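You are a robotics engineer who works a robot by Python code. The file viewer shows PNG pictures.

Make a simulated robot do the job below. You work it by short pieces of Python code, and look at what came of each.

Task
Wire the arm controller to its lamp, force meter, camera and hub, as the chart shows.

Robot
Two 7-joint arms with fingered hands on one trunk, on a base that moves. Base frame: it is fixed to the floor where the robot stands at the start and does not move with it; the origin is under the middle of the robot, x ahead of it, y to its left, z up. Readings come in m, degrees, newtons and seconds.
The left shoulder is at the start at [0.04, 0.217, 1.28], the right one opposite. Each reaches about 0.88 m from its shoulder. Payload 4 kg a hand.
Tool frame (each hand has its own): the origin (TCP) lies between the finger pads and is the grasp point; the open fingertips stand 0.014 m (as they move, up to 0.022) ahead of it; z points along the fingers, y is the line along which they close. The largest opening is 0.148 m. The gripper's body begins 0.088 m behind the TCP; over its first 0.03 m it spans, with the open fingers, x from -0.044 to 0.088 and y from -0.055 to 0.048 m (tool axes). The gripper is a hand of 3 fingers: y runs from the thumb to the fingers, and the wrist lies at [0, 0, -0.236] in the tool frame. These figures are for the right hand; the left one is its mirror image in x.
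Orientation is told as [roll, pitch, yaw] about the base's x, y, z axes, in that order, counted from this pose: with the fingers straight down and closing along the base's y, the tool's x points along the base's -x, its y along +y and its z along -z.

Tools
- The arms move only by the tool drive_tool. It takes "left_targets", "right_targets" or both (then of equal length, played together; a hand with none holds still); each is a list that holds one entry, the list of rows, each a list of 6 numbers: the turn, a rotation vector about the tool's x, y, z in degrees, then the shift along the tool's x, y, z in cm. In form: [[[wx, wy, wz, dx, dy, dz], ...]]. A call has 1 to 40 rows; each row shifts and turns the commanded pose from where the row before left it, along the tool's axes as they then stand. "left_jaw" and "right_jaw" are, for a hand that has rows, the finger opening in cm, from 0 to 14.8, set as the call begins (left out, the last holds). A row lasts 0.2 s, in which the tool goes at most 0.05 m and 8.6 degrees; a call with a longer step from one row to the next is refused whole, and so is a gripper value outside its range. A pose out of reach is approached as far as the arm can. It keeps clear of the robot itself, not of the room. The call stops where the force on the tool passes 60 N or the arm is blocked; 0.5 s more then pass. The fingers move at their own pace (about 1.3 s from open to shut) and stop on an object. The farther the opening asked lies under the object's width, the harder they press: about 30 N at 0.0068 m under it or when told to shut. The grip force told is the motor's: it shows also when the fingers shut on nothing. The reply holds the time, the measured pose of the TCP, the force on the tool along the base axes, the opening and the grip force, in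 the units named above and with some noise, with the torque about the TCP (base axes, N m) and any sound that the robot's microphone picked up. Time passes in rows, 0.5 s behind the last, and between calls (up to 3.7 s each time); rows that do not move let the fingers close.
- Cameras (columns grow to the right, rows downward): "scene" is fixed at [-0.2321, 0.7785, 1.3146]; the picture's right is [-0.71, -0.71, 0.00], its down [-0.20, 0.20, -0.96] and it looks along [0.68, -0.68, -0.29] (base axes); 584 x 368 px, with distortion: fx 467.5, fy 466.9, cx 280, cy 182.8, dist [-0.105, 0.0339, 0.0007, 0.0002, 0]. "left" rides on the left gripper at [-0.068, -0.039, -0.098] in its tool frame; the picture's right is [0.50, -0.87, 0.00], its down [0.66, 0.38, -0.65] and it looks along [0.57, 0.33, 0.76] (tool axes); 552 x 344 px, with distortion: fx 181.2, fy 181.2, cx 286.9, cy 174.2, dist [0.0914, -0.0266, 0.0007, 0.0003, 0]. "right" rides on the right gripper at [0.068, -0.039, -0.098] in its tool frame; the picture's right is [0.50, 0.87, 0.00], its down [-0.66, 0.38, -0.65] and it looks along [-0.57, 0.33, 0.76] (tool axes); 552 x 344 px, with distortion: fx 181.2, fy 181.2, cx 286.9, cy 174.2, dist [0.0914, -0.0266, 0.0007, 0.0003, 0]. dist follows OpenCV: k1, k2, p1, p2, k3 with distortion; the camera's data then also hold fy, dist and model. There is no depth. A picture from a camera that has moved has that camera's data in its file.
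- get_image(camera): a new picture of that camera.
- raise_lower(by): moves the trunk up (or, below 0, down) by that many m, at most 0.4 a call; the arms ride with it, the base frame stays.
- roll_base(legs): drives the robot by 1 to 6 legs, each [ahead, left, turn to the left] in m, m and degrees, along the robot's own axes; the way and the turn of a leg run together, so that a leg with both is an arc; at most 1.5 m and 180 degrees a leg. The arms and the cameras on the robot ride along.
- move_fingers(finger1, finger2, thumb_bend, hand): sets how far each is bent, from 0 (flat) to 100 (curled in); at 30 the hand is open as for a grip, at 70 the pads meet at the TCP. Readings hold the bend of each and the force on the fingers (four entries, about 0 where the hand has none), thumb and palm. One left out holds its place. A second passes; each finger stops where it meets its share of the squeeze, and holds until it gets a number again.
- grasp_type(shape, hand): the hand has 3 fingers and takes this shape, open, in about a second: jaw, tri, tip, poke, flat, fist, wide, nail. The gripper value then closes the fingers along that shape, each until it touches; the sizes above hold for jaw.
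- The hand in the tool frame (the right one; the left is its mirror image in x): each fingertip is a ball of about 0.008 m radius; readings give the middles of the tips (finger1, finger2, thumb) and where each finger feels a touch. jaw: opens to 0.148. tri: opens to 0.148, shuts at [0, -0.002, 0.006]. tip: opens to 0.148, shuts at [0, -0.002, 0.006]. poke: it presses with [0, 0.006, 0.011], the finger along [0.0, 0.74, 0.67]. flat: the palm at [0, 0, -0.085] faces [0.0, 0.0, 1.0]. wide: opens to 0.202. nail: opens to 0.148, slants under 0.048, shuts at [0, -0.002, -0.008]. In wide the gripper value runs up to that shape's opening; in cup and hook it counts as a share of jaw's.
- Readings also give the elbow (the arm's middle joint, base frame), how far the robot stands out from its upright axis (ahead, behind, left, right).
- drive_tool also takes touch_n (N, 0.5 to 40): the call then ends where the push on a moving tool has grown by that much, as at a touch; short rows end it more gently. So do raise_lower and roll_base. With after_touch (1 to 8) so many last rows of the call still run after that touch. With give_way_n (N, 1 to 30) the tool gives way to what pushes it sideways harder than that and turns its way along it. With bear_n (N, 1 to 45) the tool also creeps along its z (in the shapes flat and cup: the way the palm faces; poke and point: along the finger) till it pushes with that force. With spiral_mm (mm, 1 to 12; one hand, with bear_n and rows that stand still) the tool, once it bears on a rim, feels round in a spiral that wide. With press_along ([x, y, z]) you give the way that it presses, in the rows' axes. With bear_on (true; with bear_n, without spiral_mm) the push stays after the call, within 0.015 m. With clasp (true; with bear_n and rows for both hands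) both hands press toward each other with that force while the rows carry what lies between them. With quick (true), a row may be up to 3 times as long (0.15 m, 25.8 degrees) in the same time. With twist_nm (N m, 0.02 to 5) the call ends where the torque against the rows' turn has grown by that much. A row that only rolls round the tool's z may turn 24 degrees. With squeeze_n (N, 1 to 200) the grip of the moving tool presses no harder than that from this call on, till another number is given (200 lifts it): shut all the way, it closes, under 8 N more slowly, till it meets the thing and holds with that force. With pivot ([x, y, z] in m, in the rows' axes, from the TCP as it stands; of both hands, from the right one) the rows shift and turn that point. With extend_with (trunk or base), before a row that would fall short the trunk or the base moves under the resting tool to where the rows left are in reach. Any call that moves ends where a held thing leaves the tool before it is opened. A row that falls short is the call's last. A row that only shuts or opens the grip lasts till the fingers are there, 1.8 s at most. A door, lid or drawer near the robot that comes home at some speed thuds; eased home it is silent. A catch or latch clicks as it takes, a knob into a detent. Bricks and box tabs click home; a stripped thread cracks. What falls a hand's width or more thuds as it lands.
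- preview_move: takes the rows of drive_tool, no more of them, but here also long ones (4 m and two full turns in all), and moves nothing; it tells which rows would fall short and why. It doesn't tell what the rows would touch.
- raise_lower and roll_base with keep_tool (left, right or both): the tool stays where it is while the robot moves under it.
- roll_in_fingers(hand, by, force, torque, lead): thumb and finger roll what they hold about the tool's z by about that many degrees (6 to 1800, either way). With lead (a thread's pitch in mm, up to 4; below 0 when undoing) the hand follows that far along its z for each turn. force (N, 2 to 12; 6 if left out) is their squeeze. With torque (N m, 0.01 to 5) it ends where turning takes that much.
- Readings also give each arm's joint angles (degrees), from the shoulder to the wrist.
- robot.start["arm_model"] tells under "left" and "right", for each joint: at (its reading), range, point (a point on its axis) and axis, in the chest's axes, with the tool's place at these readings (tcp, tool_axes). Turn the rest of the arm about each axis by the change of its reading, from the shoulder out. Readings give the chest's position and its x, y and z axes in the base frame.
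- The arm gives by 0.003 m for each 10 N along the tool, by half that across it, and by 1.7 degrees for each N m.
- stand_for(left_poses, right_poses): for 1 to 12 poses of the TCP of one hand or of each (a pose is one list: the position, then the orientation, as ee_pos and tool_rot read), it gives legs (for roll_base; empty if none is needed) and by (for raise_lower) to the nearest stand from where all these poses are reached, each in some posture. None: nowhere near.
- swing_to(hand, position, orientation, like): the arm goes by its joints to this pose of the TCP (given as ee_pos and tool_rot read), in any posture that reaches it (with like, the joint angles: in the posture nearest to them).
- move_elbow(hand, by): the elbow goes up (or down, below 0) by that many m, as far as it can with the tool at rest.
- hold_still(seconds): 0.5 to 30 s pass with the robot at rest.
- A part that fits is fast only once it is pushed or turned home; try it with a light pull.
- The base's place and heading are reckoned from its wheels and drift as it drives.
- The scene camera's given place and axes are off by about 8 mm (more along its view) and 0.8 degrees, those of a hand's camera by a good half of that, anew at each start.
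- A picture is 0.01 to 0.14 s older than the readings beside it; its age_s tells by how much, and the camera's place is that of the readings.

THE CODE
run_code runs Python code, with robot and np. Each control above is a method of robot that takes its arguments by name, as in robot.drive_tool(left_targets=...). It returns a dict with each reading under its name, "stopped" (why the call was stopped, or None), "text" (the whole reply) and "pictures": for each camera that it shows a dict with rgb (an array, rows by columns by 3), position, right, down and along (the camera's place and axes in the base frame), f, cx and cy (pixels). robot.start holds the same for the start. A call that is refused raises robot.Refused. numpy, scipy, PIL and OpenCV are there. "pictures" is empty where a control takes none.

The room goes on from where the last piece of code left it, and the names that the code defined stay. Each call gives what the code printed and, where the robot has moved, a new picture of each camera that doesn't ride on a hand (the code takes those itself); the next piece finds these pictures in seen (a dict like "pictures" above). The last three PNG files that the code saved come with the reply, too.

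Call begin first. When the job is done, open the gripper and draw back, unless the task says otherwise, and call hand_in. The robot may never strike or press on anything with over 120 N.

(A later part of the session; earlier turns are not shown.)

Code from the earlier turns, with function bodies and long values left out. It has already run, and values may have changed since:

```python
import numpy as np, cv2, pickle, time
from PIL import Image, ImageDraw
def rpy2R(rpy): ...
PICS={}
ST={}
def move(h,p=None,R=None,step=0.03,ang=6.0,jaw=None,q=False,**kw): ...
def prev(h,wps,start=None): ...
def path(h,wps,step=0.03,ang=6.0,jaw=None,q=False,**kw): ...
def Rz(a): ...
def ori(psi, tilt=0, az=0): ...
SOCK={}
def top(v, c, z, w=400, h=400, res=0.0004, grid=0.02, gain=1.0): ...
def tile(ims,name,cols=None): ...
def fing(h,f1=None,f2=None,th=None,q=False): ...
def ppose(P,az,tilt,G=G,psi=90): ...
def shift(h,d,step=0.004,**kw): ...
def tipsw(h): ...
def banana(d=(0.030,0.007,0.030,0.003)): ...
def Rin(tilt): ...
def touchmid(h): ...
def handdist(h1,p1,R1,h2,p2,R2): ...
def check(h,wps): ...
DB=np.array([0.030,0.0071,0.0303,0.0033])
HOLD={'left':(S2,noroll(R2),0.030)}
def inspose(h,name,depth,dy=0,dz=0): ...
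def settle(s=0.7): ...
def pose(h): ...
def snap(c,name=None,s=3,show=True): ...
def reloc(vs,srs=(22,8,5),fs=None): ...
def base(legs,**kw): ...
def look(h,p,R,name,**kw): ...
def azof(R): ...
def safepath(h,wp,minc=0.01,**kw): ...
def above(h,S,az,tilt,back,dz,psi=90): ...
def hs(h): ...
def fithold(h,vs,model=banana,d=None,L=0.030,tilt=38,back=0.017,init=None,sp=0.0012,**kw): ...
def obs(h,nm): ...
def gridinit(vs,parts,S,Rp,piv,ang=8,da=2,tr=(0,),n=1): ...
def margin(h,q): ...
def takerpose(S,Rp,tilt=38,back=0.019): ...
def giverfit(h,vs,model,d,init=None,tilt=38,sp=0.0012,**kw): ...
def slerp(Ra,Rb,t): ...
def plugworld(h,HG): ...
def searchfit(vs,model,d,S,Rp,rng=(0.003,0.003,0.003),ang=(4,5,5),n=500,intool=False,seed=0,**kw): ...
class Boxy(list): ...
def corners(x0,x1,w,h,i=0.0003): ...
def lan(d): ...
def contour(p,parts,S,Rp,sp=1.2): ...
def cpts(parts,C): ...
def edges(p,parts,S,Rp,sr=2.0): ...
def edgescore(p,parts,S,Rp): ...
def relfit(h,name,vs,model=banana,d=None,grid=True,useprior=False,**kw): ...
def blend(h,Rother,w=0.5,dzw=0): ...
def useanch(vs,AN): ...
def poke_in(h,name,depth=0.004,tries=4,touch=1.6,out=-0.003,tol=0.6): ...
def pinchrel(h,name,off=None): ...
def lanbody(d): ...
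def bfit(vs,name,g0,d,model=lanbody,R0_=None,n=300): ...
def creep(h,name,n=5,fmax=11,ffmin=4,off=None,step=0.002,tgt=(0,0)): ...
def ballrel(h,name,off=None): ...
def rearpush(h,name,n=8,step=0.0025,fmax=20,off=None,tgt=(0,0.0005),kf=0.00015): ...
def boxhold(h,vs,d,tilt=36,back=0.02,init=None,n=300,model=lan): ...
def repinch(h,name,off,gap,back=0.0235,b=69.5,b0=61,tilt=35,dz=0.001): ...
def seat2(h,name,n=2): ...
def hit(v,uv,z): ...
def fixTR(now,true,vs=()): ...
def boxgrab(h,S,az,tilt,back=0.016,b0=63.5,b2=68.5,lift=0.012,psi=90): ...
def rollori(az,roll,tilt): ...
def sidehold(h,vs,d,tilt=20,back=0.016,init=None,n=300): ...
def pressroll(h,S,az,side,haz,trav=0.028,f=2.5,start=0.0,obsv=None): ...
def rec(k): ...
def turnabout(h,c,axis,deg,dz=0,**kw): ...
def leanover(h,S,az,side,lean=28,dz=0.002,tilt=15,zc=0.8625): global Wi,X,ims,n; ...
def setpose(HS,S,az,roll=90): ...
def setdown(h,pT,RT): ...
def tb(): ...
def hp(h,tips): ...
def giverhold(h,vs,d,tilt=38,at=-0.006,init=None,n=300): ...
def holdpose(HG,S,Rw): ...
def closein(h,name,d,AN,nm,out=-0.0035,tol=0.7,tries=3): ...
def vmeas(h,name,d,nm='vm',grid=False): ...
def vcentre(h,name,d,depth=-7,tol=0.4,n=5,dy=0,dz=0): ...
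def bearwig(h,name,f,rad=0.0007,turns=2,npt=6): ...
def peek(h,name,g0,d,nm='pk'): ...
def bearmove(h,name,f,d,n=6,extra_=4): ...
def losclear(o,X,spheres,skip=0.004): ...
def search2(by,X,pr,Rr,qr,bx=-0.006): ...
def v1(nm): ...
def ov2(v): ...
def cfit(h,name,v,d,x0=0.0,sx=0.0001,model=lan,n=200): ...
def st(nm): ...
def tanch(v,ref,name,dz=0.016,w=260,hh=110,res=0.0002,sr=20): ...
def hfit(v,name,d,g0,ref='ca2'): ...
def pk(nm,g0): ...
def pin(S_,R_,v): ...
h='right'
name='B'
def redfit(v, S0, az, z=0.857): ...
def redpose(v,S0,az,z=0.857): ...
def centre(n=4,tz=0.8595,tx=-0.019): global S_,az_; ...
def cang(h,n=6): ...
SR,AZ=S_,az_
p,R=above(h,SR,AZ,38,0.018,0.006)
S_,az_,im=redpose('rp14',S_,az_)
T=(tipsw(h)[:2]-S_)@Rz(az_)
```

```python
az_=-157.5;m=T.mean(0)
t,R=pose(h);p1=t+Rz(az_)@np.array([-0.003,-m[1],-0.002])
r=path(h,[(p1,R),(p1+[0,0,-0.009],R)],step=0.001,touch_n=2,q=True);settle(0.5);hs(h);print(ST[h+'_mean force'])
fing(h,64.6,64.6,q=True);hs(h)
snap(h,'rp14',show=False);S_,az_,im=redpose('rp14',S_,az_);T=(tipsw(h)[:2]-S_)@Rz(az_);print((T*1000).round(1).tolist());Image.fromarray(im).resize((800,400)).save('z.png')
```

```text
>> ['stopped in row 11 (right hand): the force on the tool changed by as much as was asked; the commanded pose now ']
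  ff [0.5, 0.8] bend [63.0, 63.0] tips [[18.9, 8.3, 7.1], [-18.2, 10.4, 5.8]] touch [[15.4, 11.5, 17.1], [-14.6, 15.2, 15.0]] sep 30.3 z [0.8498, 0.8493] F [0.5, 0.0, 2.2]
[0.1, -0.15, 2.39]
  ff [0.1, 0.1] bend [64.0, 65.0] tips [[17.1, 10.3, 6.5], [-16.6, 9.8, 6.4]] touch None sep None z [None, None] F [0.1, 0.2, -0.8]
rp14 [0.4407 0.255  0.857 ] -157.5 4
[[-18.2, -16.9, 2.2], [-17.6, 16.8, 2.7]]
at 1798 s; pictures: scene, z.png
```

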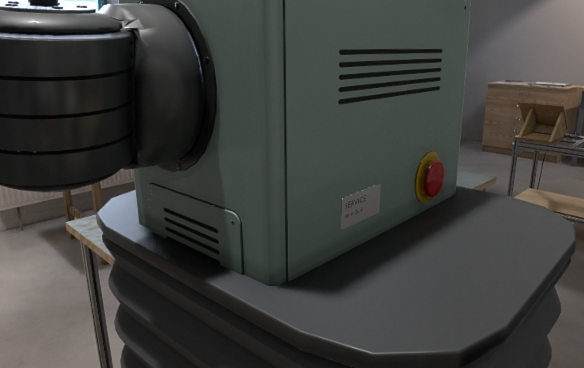

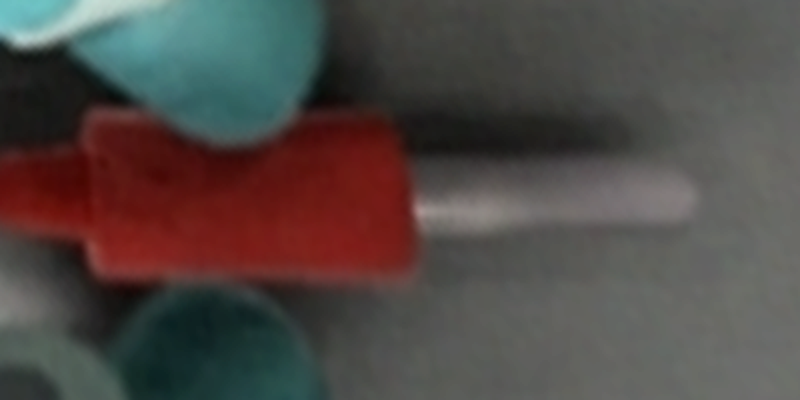

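```python
fing(h,67.6,67.6,q=True);hs(h);cang(h,4)
shift(h,[0,0,-0.004],step=0.0008,touch_n=2.5,q=True);cang(h,4)
```

```text
ff [4.7, 4.4] bend [67.0, 67.0] tips [[13.2, 5.3, 6.5], [-11.5, 5.8, 7.1]] touch [[7.1, 7.8, 8.3], [-5.1, 7.1, 9.3]] sep 12.3 z [0.8593, 0.859] F [0.5, 0.6, 0.4]
angle above equator [19. 22.] sep 13.0 tips [[13.2, 5.3, 6.5], [-11.5, 5.8, 7.1]] z [0.8623 0.8616] ff [4.8, 4.5] F [0.38, 0.01, -0.25]
  >> ['stopped in row 5 (right hand): the force on the tool changed by as much as was asked; the commanded pose now l']
angle above equator [12.  4.] sep 14.0 tips [[11.5, 10.3, 6.4], [-12.5, 9.5, 5.4]] z [0.8591 0.8604] ff [3.8, 3.2] F [-1.02, -0.11, 2.97]
at 1804 s; pictures: scene
```

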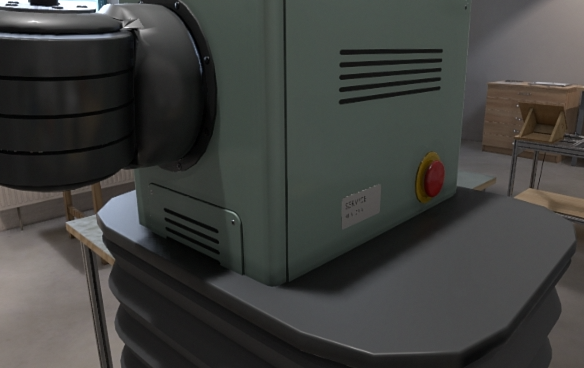

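```python
shift(h,[0,0,0.003],step=0.001,q=True);cang(h,3)
shift(h,[0,0,0.006],step=0.0015,q=True);cang(h,4)
snap(h,'rp15',show=False)
Gp=touchmid(h);t,R=pose(h);Sw,Rw=gridinit(['rp15'],banana(DB),R@(Gp+Rin(38)[:,0]*0.016)+t,R@Rin(38),R@Gp+t,ang=9,da=3,tr=(-0.003,0,0.003))
fithold(h,['rp15'],init=(R.T@(Sw-t),R.T@Rw));cang(h)
```

```text
angle above equator [14. 22.] sep 13.2 tips [[12.2, 11.0, 6.4], [-12.9, 11.2, 4.9]] z [0.8594 0.8605] ff [3.4, 2.8] F [-0.69, 0.7, 1.26]
angle above equator [ 7. 21.] sep 13.4 tips [[12.6, 12.3, 5.8], [-12.9, 11.2, 4.9]] z [0.8666 0.8681] ff [3.0, 2.9] F [-0.34, 0.24, 0.03]
init [((7.268), (-9.0), (6.0), (0.0)), ((7.232), (-6.0), (9.0), (0.0)), ((7.183), (-9.0), (6.0), (-0.003))]
S [-2.8  5.  22.5] dir [-0.2457 -0.4421  0.8627] d [30.   7.1 30.3  3.3] n [70] med px 0.26 sd [0.6  0.42 0.93 1.   1.32 0.76] shift [[0.0, -0.0]]
tip(tool) mm [-10.2  -8.3  48.4] roll 7.5 pitch-up -24.1 yaw 15.6
pinch [-17.    2.2   0.8]
angle above equator [ 6. 22.] sep 13.5 tips [[12.6, 12.3, 5.8], [-12.9, 11.2, 4.9]] z [0.8666 0.8681] ff [3.0, 2.9] F [0.16, 0.1, -0.25]
at 1813 s; pictures: scene, fit.png
```

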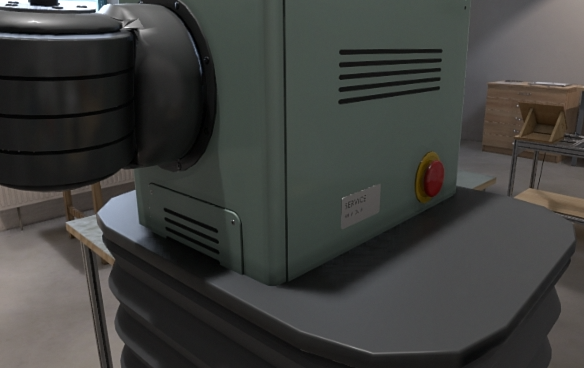

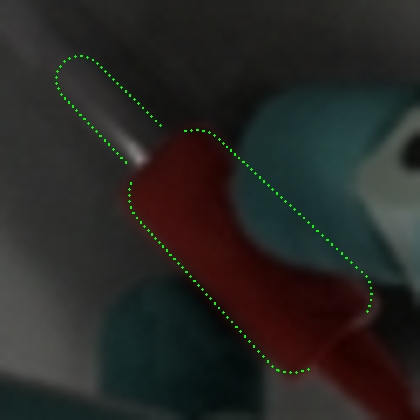

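```python
def ph(P,az,tilt=38): return ppose(np.array(P,float),az,tilt)
wp=[ph((0.485,0.245,0.875),-140),ph((0.50,0.21,0.88),-115),ph((0.50,0.17,0.88),-90)]
safepath(h,wp,step=0.008,ang=3,minc=0.003,touch_n=3);cang(h,4)
snap(h,'rp19')
```

```text
hand ('table', 0.009) arm ('table', 0.155) other arm 0.272 ik err 0.0002 q [  74.   32. -106.   95.  108. -131.   27.]
right t 1818.8 pos [0.5041 0.1548 0.8888] rpy [-38.0, 0.2, -0.5] F [0.2, 0.8, -0.2] T [0.01, -0.03, 0.02] open 0.0354 g 3.3 | stopped: None
angle above equator [ 6. 20.] sep 12.5 tips [[12.6, 12.3, 5.8], [-12.9, 11.2, 4.9]] z [0.8768 0.8781] ff [3.0, 2.8] F [0.04, -0.23, -0.18]
at 1821 s; pictures: scene, rp19.png
```

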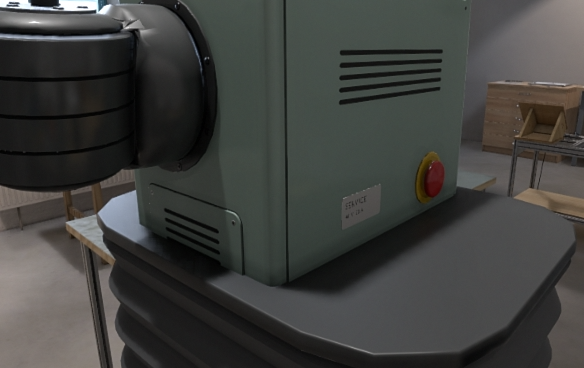

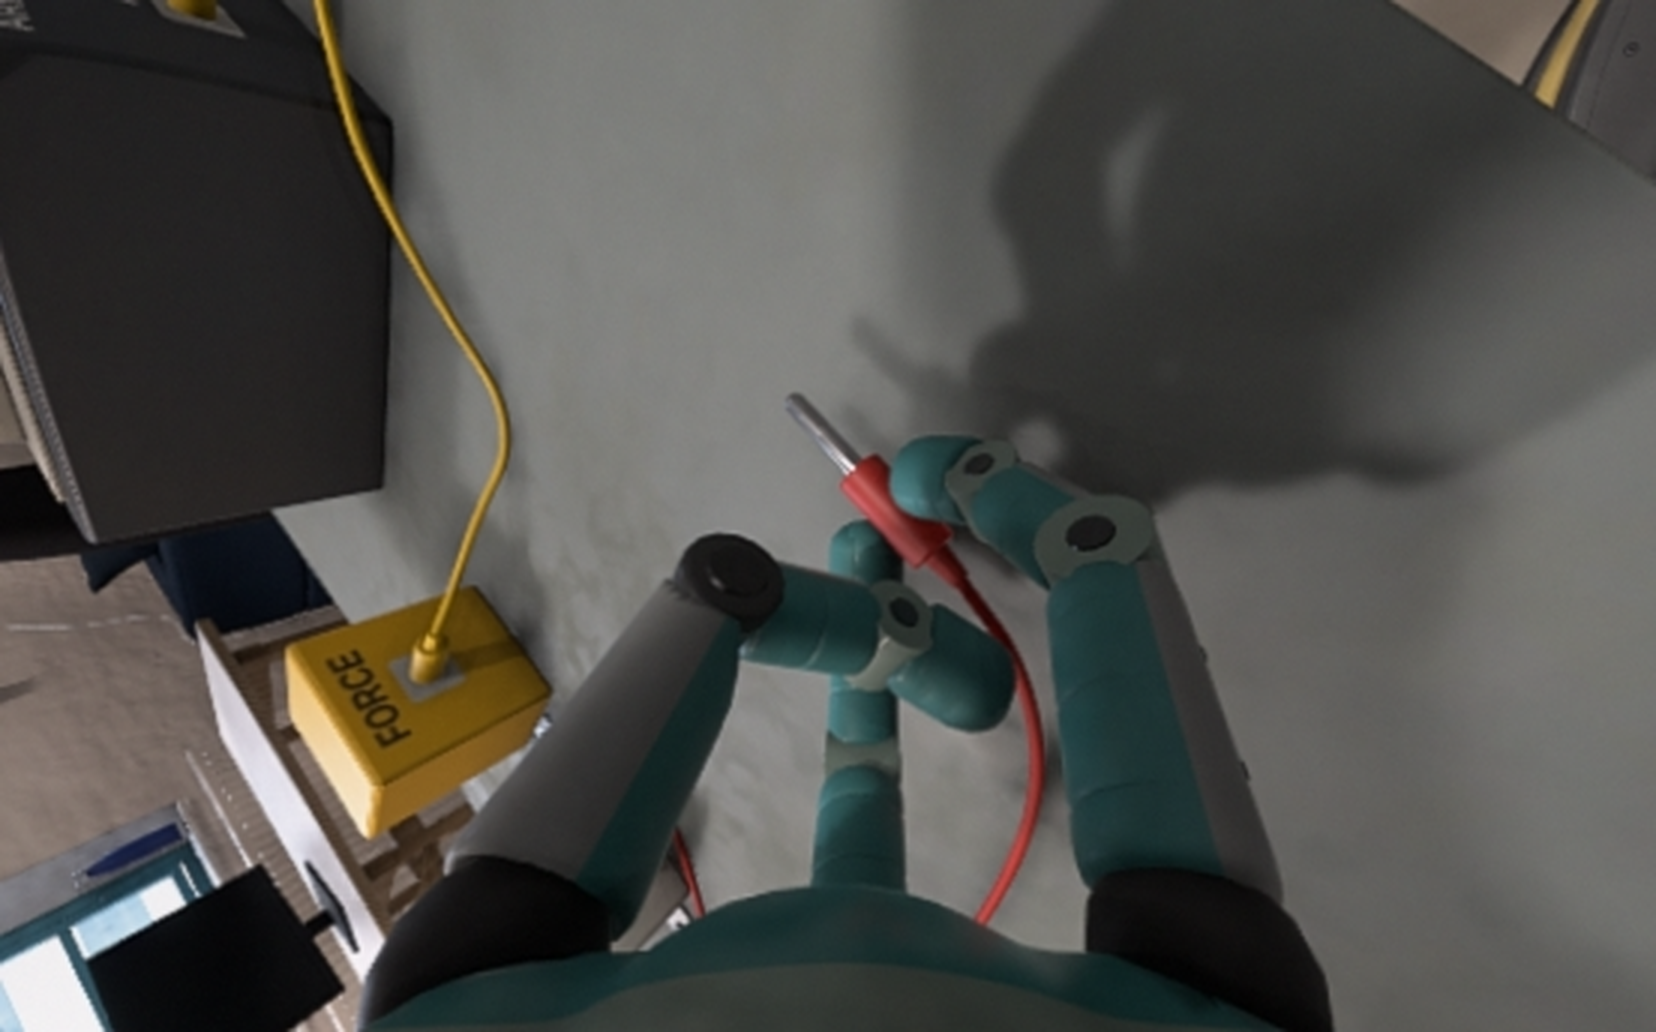

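```python
def hfit1(v,back=0.017):
    Gp=touchmid(h);t,R=PICS[v]['tcp'];Sw,Rw=gridinit([v],banana(DB),R@(Gp+Rin(38)[:,0]*back)+t,R@Rin(38),R@Gp+t,ang=12,da=2,tr=(-0.003,-0.0015,0,0.0015,0.003))
    fithold(h,[v],init=(R.T@(Sw-t),R.T@Rw),srs=(2,1.5,1.2,1.2))
hfit1('rp19')
base([[-0.03,-0.15,0]],touch_n=3);tb();cang(h,2);print(pose(h)[0],pose('left')[0])
snap('left','l1')
```

```text
init [((11.408), (-2.0), (10.0), (-0.002)), ((11.076), (-2.0), (10.0), (-0.003)), ((11.009), (-4.0), (8.0), (-0.002))]
S [ 1.4  1.6 18.8] dir [ 0.0078 -0.7656  0.6432] d [30.   7.1 30.3  3.3] n [101] med px 0.18 sd [0.42 0.34 0.62 1.   1.33 0.86] shift [[0.0, -0.0]]
tip(tool) mm [  1.7 -21.3  38.1] roll 0.4 pitch-up -2.0 yaw -0.4
pinch [-15.6   1.4   2.6]
base [0.0022, 0.3017, -0.3] None [0.533, 0.276, 0.58, 0.455]
  true [0.001 0.311] 0.6
angle above equator [ 2. 20.] sep 13.3 tips [[12.6, 12.3, 5.8], [-12.9, 11.2, 4.9]] z [0.8758 0.8771] ff [3.1, 2.8] F [0.44, 0.68, 0.0]
[0.4727 0.0159 0.8879] [0.43   0.5625 1.059 ]
at 1826 s; pictures: scene, fit.png, l1.png
```

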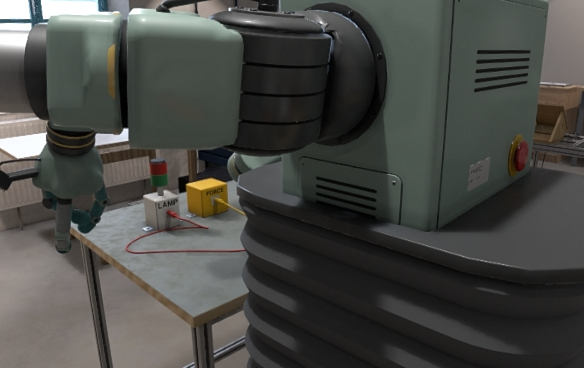

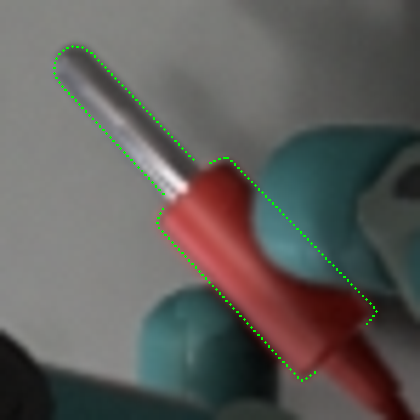

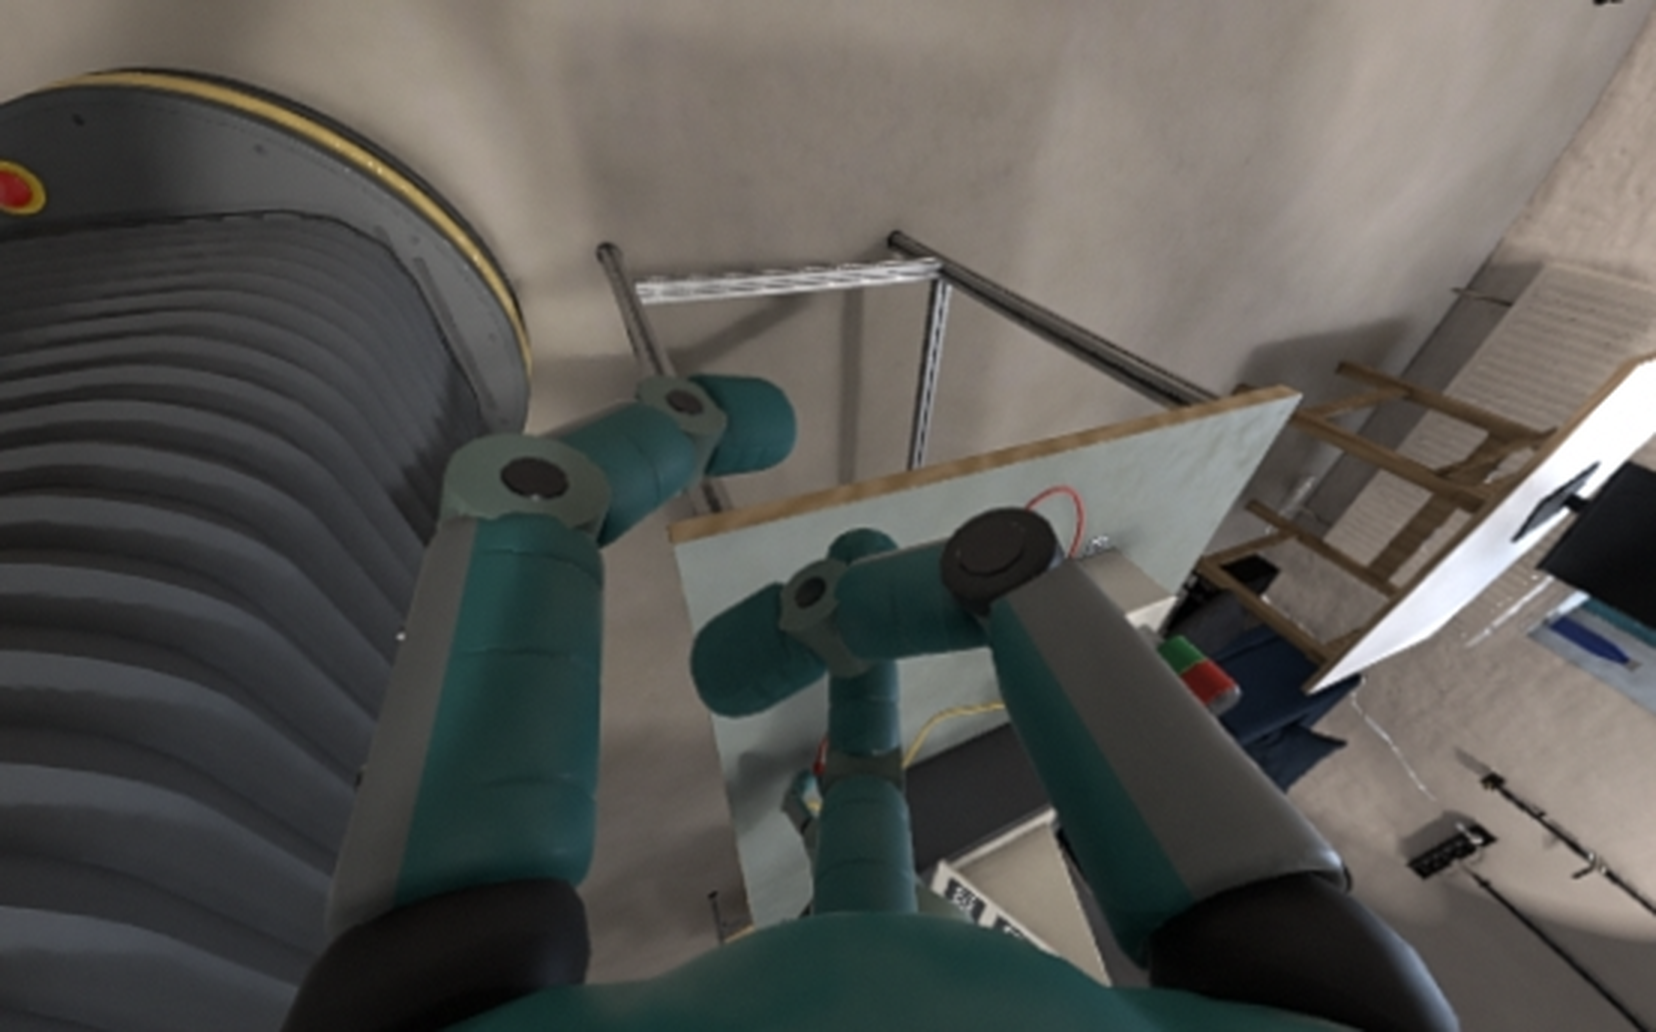

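```python
t,R=pose(h);S,Rp,L=HOLD[h];print(t+R@S)
safepath(h,[ph((0.475,0.03,0.875),-75)],step=0.006,ang=3,minc=0.003,touch_n=3)
shift(h,[0,0,-0.022],step=0.001,touch_n=1.8,q=True);settle(0.5);hs(h)
t,R=pose(h);SR=t+R@S;AZ=azof(R@Rp);print(SR,AZ)
fing(h,62,62,q=True);shift(h,[0,0,0.004],step=0.002,q=True);settle(0.5)
snap(h,'rp14',show=False);Image.fromarray(top('rp14',SR,0.857,res=0.0004,gain=1.3)).save('top.png')
S_,az_,im=redpose('rp14',SR,AZ);T=(tipsw(h)[:2]-S_)@Rz(az_);print((T*1000).round(1).tolist());Image.fromarray(im).resize((800,400)).save('z.png')
```

```text
[0.4713 0.0056 0.8721]
hand ('table', 0.015) arm ('table', 0.161) other arm 0.275 ik err 0.0001 q [  72.   33. -104.  101.   98. -130.   18.]
right t 1827.5 pos [0.475  0.0134 0.8867] rpy [-38.0, -0.3, 14.2] F [-0.2, 0.4, -0.6] T [0.0, 0.02, 0.01] open 0.0356 g 2.7 | stopped: None
  >> ['stopped in row 16 (right hand): the force on the tool changed by as much as was asked; the commanded pose now ']
  ff [3.2, 2.7] bend [65.0, 65.0] tips [[11.2, 11.8, 6.2], [-12.9, 11.2, 4.9]] touch [[6.0, 12.2, 7.6], [-6.2, 12.1, 7.0]] sep 12.2 z [0.8582, 0.8588] F [-0.5, 0.5, 0.6]
[0.4771 0.0175 0.856 ] -75.47774090401789
rp14 [0.4786 0.0157 0.857 ] -85.2 8
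[[-14.3, -22.4, 7.2], [-20.7, 15.4, 8.6]]
at 1835 s; pictures: scene, top.png, z.png
```

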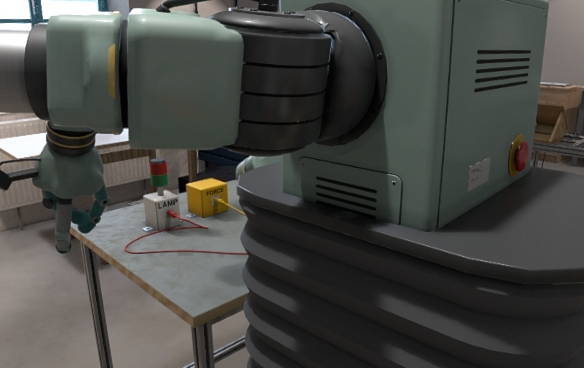

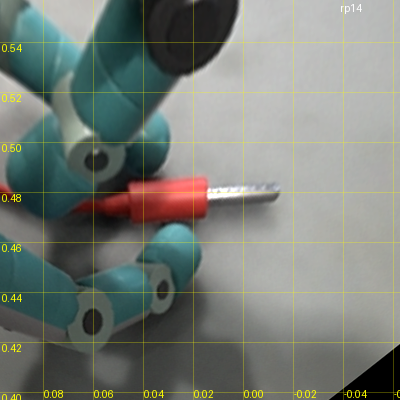

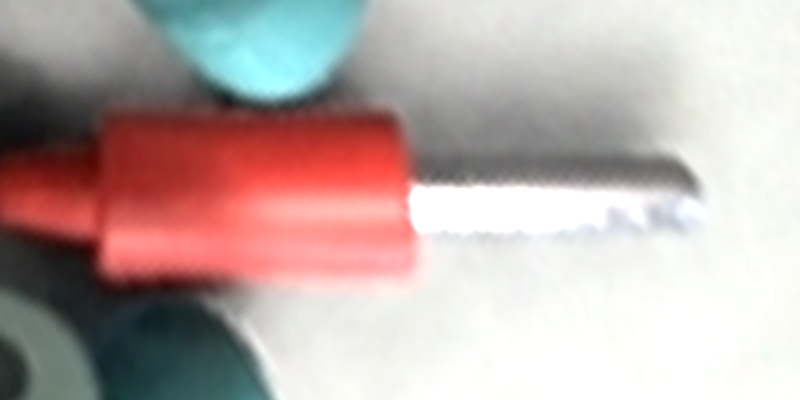

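```python
SR,AZ=S_,az_
p,R=above(h,SR,AZ,38,0.018,0.006);move(h,p,R,step=0.002,ang=3,q=True);fing(h,63,63,q=True);settle(0.5)
def tmeas():
    global S_,az_
    snap(h,'rp14',show=False);S_,az_,im=redpose('rp14',S_,az_);T=(tipsw(h)[:2]-S_)@Rz(az_);print((T*1000).round(1).tolist());Image.fromarray(im).resize((800,400)).save('z.png');return T.mean(0)
m=tmeas()
t,R=pose(h);p1=t+Rz(az_)@np.array([-0.020-m[0],-m[1],-0.002])
r=path(h,[(p1,R),(p1+[0,0,-0.009],R)],step=0.001,touch_n=2.5,q=True);settle(0.5);hs(h);print(ST[h+'_mean force'],tipsw(h)[:2,2])
fing(h,64.6,64.6,q=True);hs(h);m=tmeas()
```

```text
rp14 [0.4791 0.0143 0.857 ] -85.2 3
[[-19.8, -17.3, 8.6], [-21.4, 18.7, 8.3]]
  >> ['stopped in row 10 (right hand): the force on the tool changed by as much as was asked; the commanded pose now ']
  ff [1.1, 2.4] bend [63.0, 63.0] tips [[18.0, 11.8, 5.6], [-16.3, 10.6, 5.6]] touch [[13.6, 15.1, 15.4], [-14.2, 14.2, 15.3]] sep 27.8 z [0.8498, 0.8503] F [-0.1, -1.5, 4.2]
[0.42, -0.97, 3.53] [0.8596 0.8602]
  ff [0.0, 0.4] bend [64.0, 64.0] tips [[15.8, 9.8, 5.5], [-16.5, 9.2, 6.1]] touch None sep None z [None, None] F [-0.5, 0.7, 0.1]
rp14 [0.4799 0.0146 0.857 ] -85.2 5
[[-20.2, -16.1, 2.6], [-19.5, 16.2, 2.3]]
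at 1842 s; pictures: scene, z.png
```

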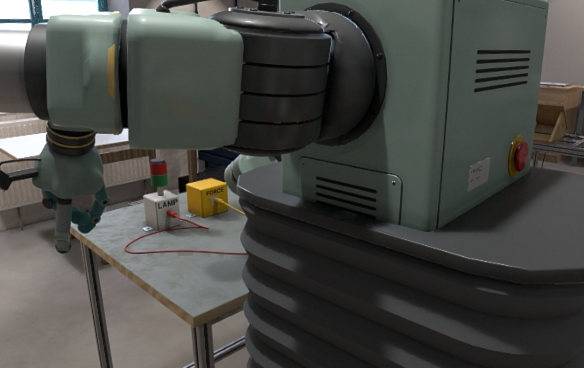

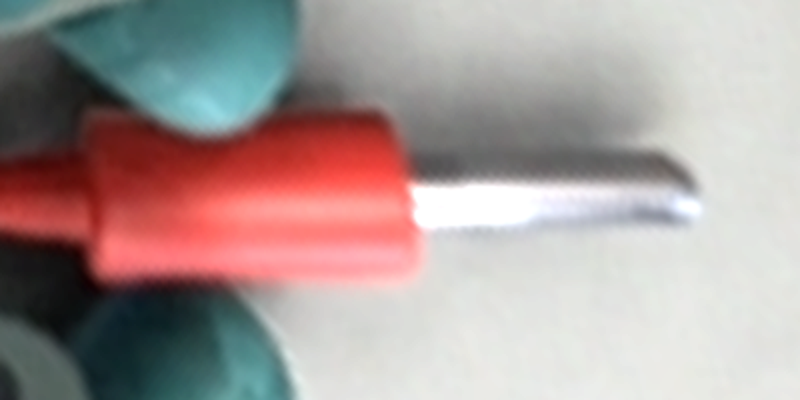

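```python
fing(h,67.9,67.9,q=True);hs(h);cang(h,5)
```

```text
ff [4.9, 4.9] bend [67.0, 67.0] tips [[12.4, 6.4, 5.9], [-12.3, 5.7, 5.8]] touch [[6.7, 6.7, 6.6], [-5.9, 7.2, 7.0]] sep 12.6 z [0.8604, 0.8597] F [0.4, 1.0, -0.5]
angle above equator [23. 21.] sep 13.9 tips [[12.5, 5.7, 4.6], [-11.7, 6.5, 5.0]] z [0.8627 0.8618] ff [4.9, 4.8] F [-0.17, -0.07, -0.07]
at 1845 s; pictures: scene
```

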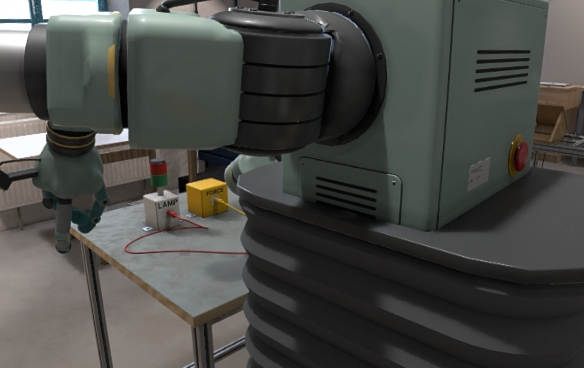

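```python
shift(h,[0,0,-0.0021],step=0.0005,touch_n=2.5,q=True);hs(h);cang(h,5)
```

```text
ff [5.3, 5.3] bend [67.0, 67.0] tips [[12.5, 5.7, 4.6], [-11.7, 6.5, 5.0]] touch [[7.3, 6.8, 7.7], [-7.1, 7.2, 6.5]] sep 14.5 z [0.8579, 0.8585] F [-0.4, 0.4, 0.8]
angle above equator [25. 19.] sep 14.0 tips [[12.5, 5.7, 4.6], [-11.7, 6.5, 5.0]] z [0.8611 0.8602] ff [5.2, 5.2] F [0.17, -0.64, 0.75]
at 1850 s; pictures: scene
```

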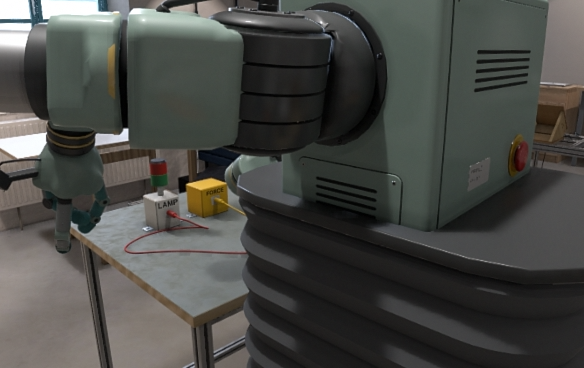

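```python
shift(h,[0,0,0.009],step=0.0015,q=True);hs(h);cang(h,6)
snap(h,'rp20',show=False);hfit1('rp20',0.019);cang(h,8)
```

```text
ff [4.9, 5.0] bend [67.0, 67.0] tips [[12.5, 5.7, 4.6], [-11.7, 6.5, 5.0]] touch [[7.1, 7.1, 6.4], [-6.6, 7.4, 7.1]] sep 13.7 z [0.8669, 0.8661] F [-0.6, -0.2, -0.1]
angle above equator [28. 23.] sep 14.1 tips [[12.5, 5.7, 4.6], [-11.7, 6.5, 5.0]] z [0.8691 0.8682] ff [4.9, 5.1] F [0.67, 0.02, 0.0]
init [((12.644), (-4.0), (-2.0), (0.0)), ((12.603), (0.0), (4.0), (0.0)), ((12.571), (0.0), (4.0), (0.002))]
S [ 1.7 -7.7 19. ] dir [ 0.0291 -0.8105  0.5851] d [30.   7.1 30.3  3.3] n [97] med px 0.14 sd [0.41 0.23 0.68 1.   0.93 0.63] shift [[0.0, -0.0]]
tip(tool) mm [  2.6 -32.   36.5] roll -0.1 pitch-up 2.2 yaw -1.7
pinch [-19.1   1.    1.2]
angle above equator [26. 21.] sep 14.2 tips [[12.5, 5.7, 4.6], [-11.7, 6.5, 5.0]] z [0.8691 0.8682] ff [4.8, 5.0] F [-0.12, 0.16, -0.27]
at 1858 s; pictures: scene, fit.png
```

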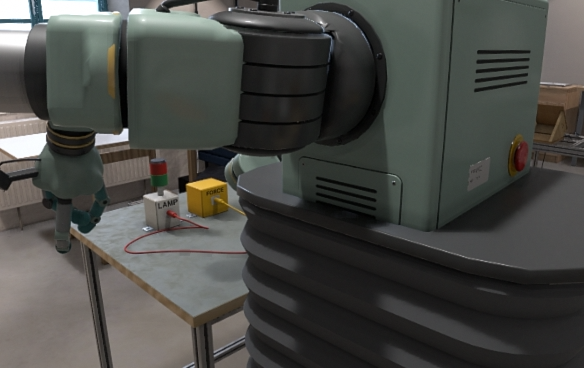

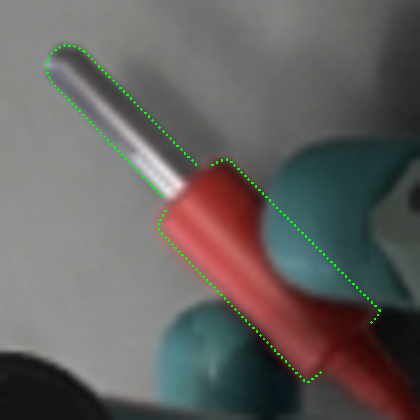

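```python
safepath(h,[ph((0.47,0.02,0.90),-70),ph((0.465,0.0,0.935),-45)],step=0.008,ang=3,minc=0.003,touch_n=3);hs(h)
base([[0,-0.21,0]],keep_tool='right',touch_n=3);tb();hs(h);print(pose(h)[0])
base([[0,-0.14,0]],touch_n=3);tb();hs(h);print(pose(h)[0])
snap(h,'rp21')
```

```text
hand ('table', 0.014) arm ('table', 0.156) other arm 0.273 ik err 0.0002 q [  73.   49. -101.  124.   79. -124.  -11.]
right t 1862.2 pos [ 0.4654 -0.0141  0.9467] rpy [-38.4, 0.1, 44.0] F [0.3, 0.2, -0.4] T [0.02, 0.0, 0.02] open 0.0354 g 4.4 | stopped: None
  ff [4.8, 4.9] bend [67.0, 67.0] tips [[12.5, 5.7, 4.6], [-11.7, 6.5, 5.0]] touch [[7.2, 7.0, 7.5], [-7.1, 7.4, 6.8]] sep 14.3 z [0.9367, 0.9369] F [0.3, 0.2, -0.4]
base [0.0016, 0.0891, -0.4] None [0.489, 0.276, 0.581, 0.332]
  true [0.004 0.101] 0.5
  ff [4.7, 4.9] bend [67.0, 67.0] tips [[12.5, 5.7, 4.6], [-11.7, 6.5, 5.0]] touch [[6.9, 6.9, 6.8], [-7.2, 6.6, 7.1]] sep 14.1 z [0.9356, 0.9355] F [0.2, 0.0, 0.5]
[ 0.4677 -0.0031  0.9452]
base [-0.0009, -0.0469, -0.1] None [0.489, 0.276, 0.58, 0.333]
  true [ 0.007 -0.042] 0.6
  ff [4.6, 4.8] bend [67.0, 67.0] tips [[12.5, 5.7, 4.6], [-11.7, 6.5, 5.0]] touch [[6.5, 7.4, 7.2], [-7.3, 7.1, 7.0]] sep 13.8 z [0.9351, 0.9354] F [0.1, 0.2, -1.1]
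[ 0.4698 -0.145   0.9453]
at 1870 s; pictures: scene, rp21.png
```

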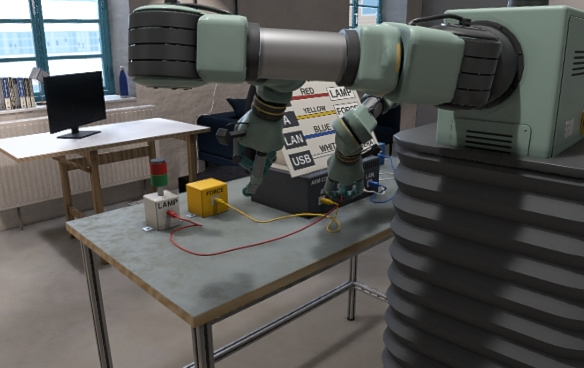

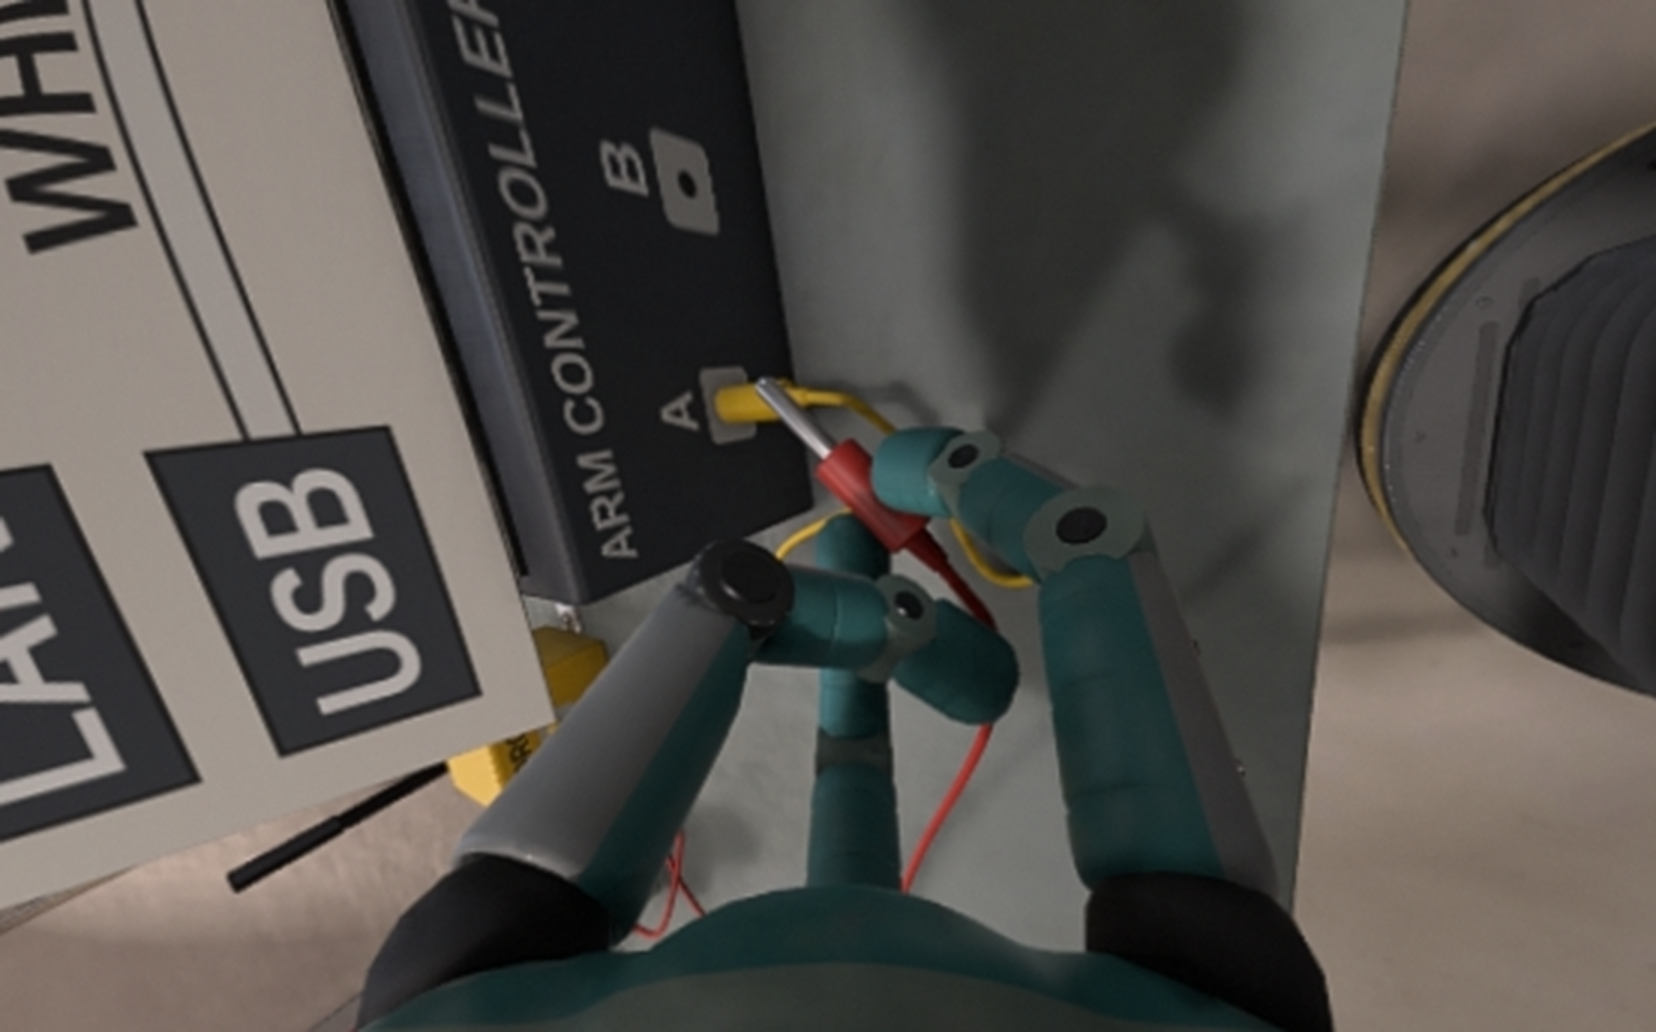

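```python
base([[-0.005,-0.115,0]],touch_n=2.5);tb();hs(h);print(pose(h)[0])
safepath(h,[ph((0.468,-0.255,0.93),-20),ph((0.47,-0.25,0.925),0)],step=0.008,ang=3,minc=0.003,touch_n=3);hs(h)
snap(h,'c1',show=False)
look('left',(0.46,-0.04,1.05),ori(150,25,-10),'c2')
reloc(['c1','c2']);tb();snap(h,'rp22')
```

```text
base [-0.0071, -0.1661, -0.4] None [0.489, 0.276, 0.58, 0.334]
  true [ 0.003 -0.159] 0.5
  ff [4.7, 4.8] bend [67.0, 67.0] tips [[12.5, 5.7, 4.6], [-11.7, 6.5, 5.0]] touch [[7.2, 7.1, 6.1], [-7.2, 7.1, 6.5]] sep 14.4 z [0.9363, 0.936] F [0.5, -0.4, 0.5]
[ 0.467  -0.2612  0.9455]
hand ('yloop', 0.033) arm ('yloop', 0.187) other arm 0.142 ik err 0.0 q [  69.   29. -101.  126.   62. -112.  -42.]
right t 1876.9 pos [ 0.4675 -0.2628  0.936 ] rpy [-38.3, 0.0, 88.9] F [0.1, -0.5, -0.1] T [-0.01, 0.0, 0.0] open 0.0352 g 5.0 | stopped: None
  ff [4.6, 4.7] bend [67.0, 67.0] tips [[12.5, 5.7, 4.6], [-11.7, 6.5, 5.0]] touch [[7.9, 6.9, 6.7], [-5.3, 6.5, 6.6]] sep 13.2 z [0.9266, 0.927] F [0.1, -0.5, -0.1]
left t 1878.3 pos [ 0.4557 -0.0542  1.0479] rpy [-13.2, 21.5, 136.4] F [0.5, -0.5, -1.6] T [0.01, 0.03, -0.01] open 0.0366 g 0.0 | stopped: None
11 corr mm,deg [-1.09  2.74  0.59 -0.17] med px 0.14
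11 corr mm,deg [-0.14 -0.12  0.12 -0.02] med px 0.13
11 corr mm,deg [-0.03 -0.02  0.02 -0.02] med px 0.1
  true [ 0.003 -0.154] 0.3
at 1879 s; pictures: scene, rp22.png
```

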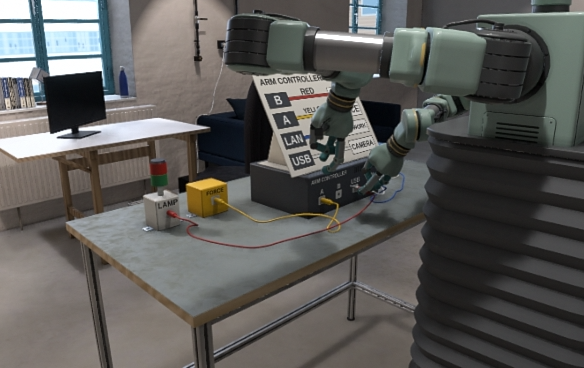

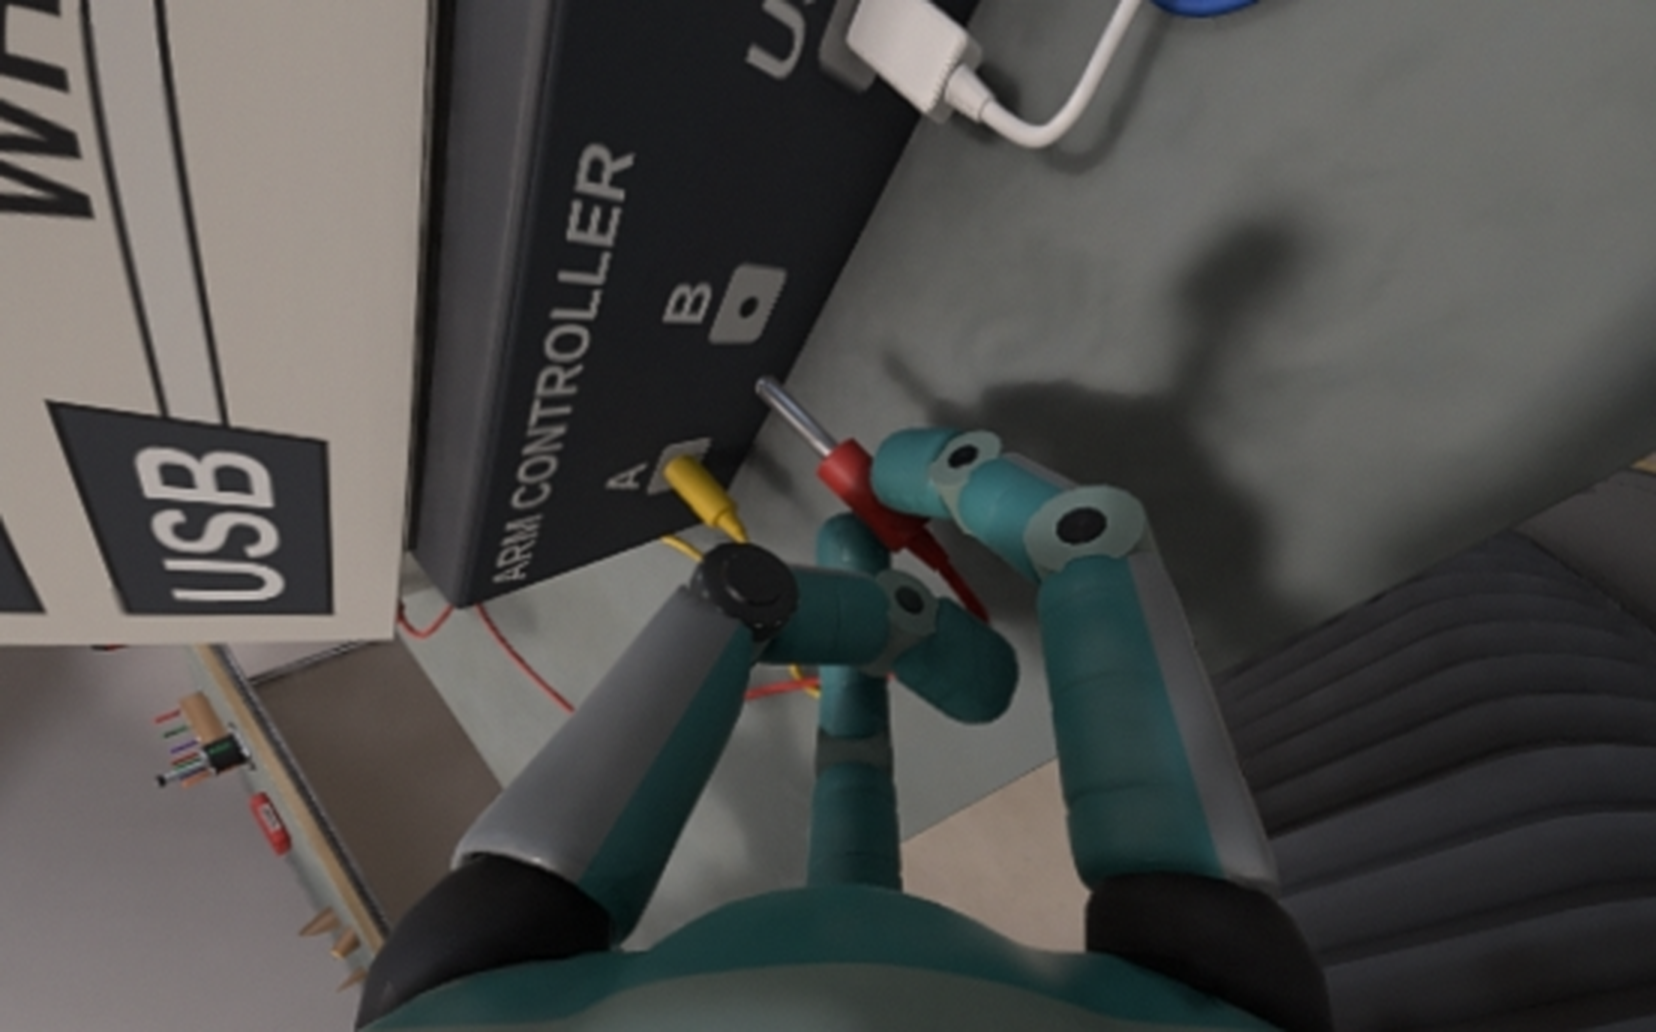

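```python
hfit1('rp22',0.019);HOLD[h+'0']=HOLD[h]
safepath(h,[inspose(h,name,-0.025,dz=0.01),inspose(h,name,-0.016)],step=0.006,ang=3,minc=0.003,touch_n=3);hs(h)
Ro=rpy2R([20,68,140]);t,R=pose('left');po=np.array([0.478,SOCK['B'][1]+0.099,0.981])
wp=[((0.465,-0.09,1.02),slerp(R,Ro,0.6)),(po,Ro)];check('left',wp)
print('at full push',handdist('left',po,Ro,h,*inspose(h,name,0.04)))
safepath('left',wp,step=0.015,minc=0.015,touch_n=4);settle(0.5)
vs=obs(h,'b1');Image.fromarray(PICS['b1b']['rgb']).resize((1104,688),Image.BICUBIC).save('l.png')
relfit(h,name,vs)
```

```text
init [((12.731), (6.0), (12.0), (0.0)), ((12.642), (-2.0), (0.0), (0.0)), ((12.611), (6.0), (12.0), (0.002))]
S [-2.1 -4.2 22.7] dir [-0.1494 -0.5929  0.7913] d [30.   7.1 30.3  3.3] n [68] med px 0.16 sd [0.5  0.3  0.79 1.   0.95 0.72] shift [[0.0, -0.0]]
tip(tool) mm [ -6.5 -22.   46.5] roll 0.7 pitch-up -15.0 yaw 8.9
pinch [-19.9  -0.1   0.6]
hand ('yloop', 0.003) arm ('yloop', 0.135) other arm 0.126 ik err 0.0002 q [  61.   23. -106.  119.   48. -126.  -25.]
right t 1881.2 pos [ 0.4874 -0.2625  0.9054] rpy [-53.1, 0.1, 80.8] F [-0.3, -0.3, -0.6] T [-0.03, 0.02, -0.01] open 0.0353 g 4.7 | stopped: None
  ff [4.7, 4.8] bend [67.0, 67.0] tips [[12.5, 5.7, 4.6], [-11.7, 6.5, 5.0]] touch [[6.8, 6.5, 7.2], [-6.0, 6.6, 7.0]] sep 12.8 z [0.8968, 0.8968] F [-0.3, -0.3, -0.6]
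hand ('yplug', 0.055) arm ('table', 0.154) other arm 0.042 ik err 0.0 q [ 53.  44. -84. 115.  27. -20. -40.]
at full push 0.01626149570624351
hand ('yplug', 0.055) arm ('table', 0.154) other arm 0.042 ik err 0.0 q [ 53.  44. -84. 115.  27. -20. -40.]
left t 1887.0 pos [ 0.4758 -0.1654  0.98  ] rpy [20.2, 67.9, 139.8] F [0.5, -0.4, 0.4] T [-0.04, 0.01, 0.04] open 0.0365 g 0.0 | stopped: None
b1a anchor mm [-0.5 -1.  -1.3] hole [7.8 7.6]
b1b anchor mm [ 1.   0.7 -0.8] hole [7.6 7.4]
init [((21.044), (-4.0), (-8.0), (-0.002)), ((20.671), (-6.0), (-8.0), (0.0)), ((20.58), (-4.0), (-8.0), (0.0))]
S [ 509.7 -248.8  896.8] dir [ 0.9611 -0.0985  0.2581] d [30.   7.1 30.3  3.3] n [64, 52] med px 0.18 sd [0.26 0.17 0.16 1.   0.52 0.44] shift [[-0.0, -0.0], [-0.0, 0.0]]
tip rel socket [-18.8  -4.    9.6] roll 0.3 pitch-up 15.0 yaw -5.6 in hand: tip(tool) mm [ -2.1 -28.8  38.5] roll 1.2 pitch-up -0.1 yaw 2.6
at 1887 s; pictures: scene, l.png, fit.png
```

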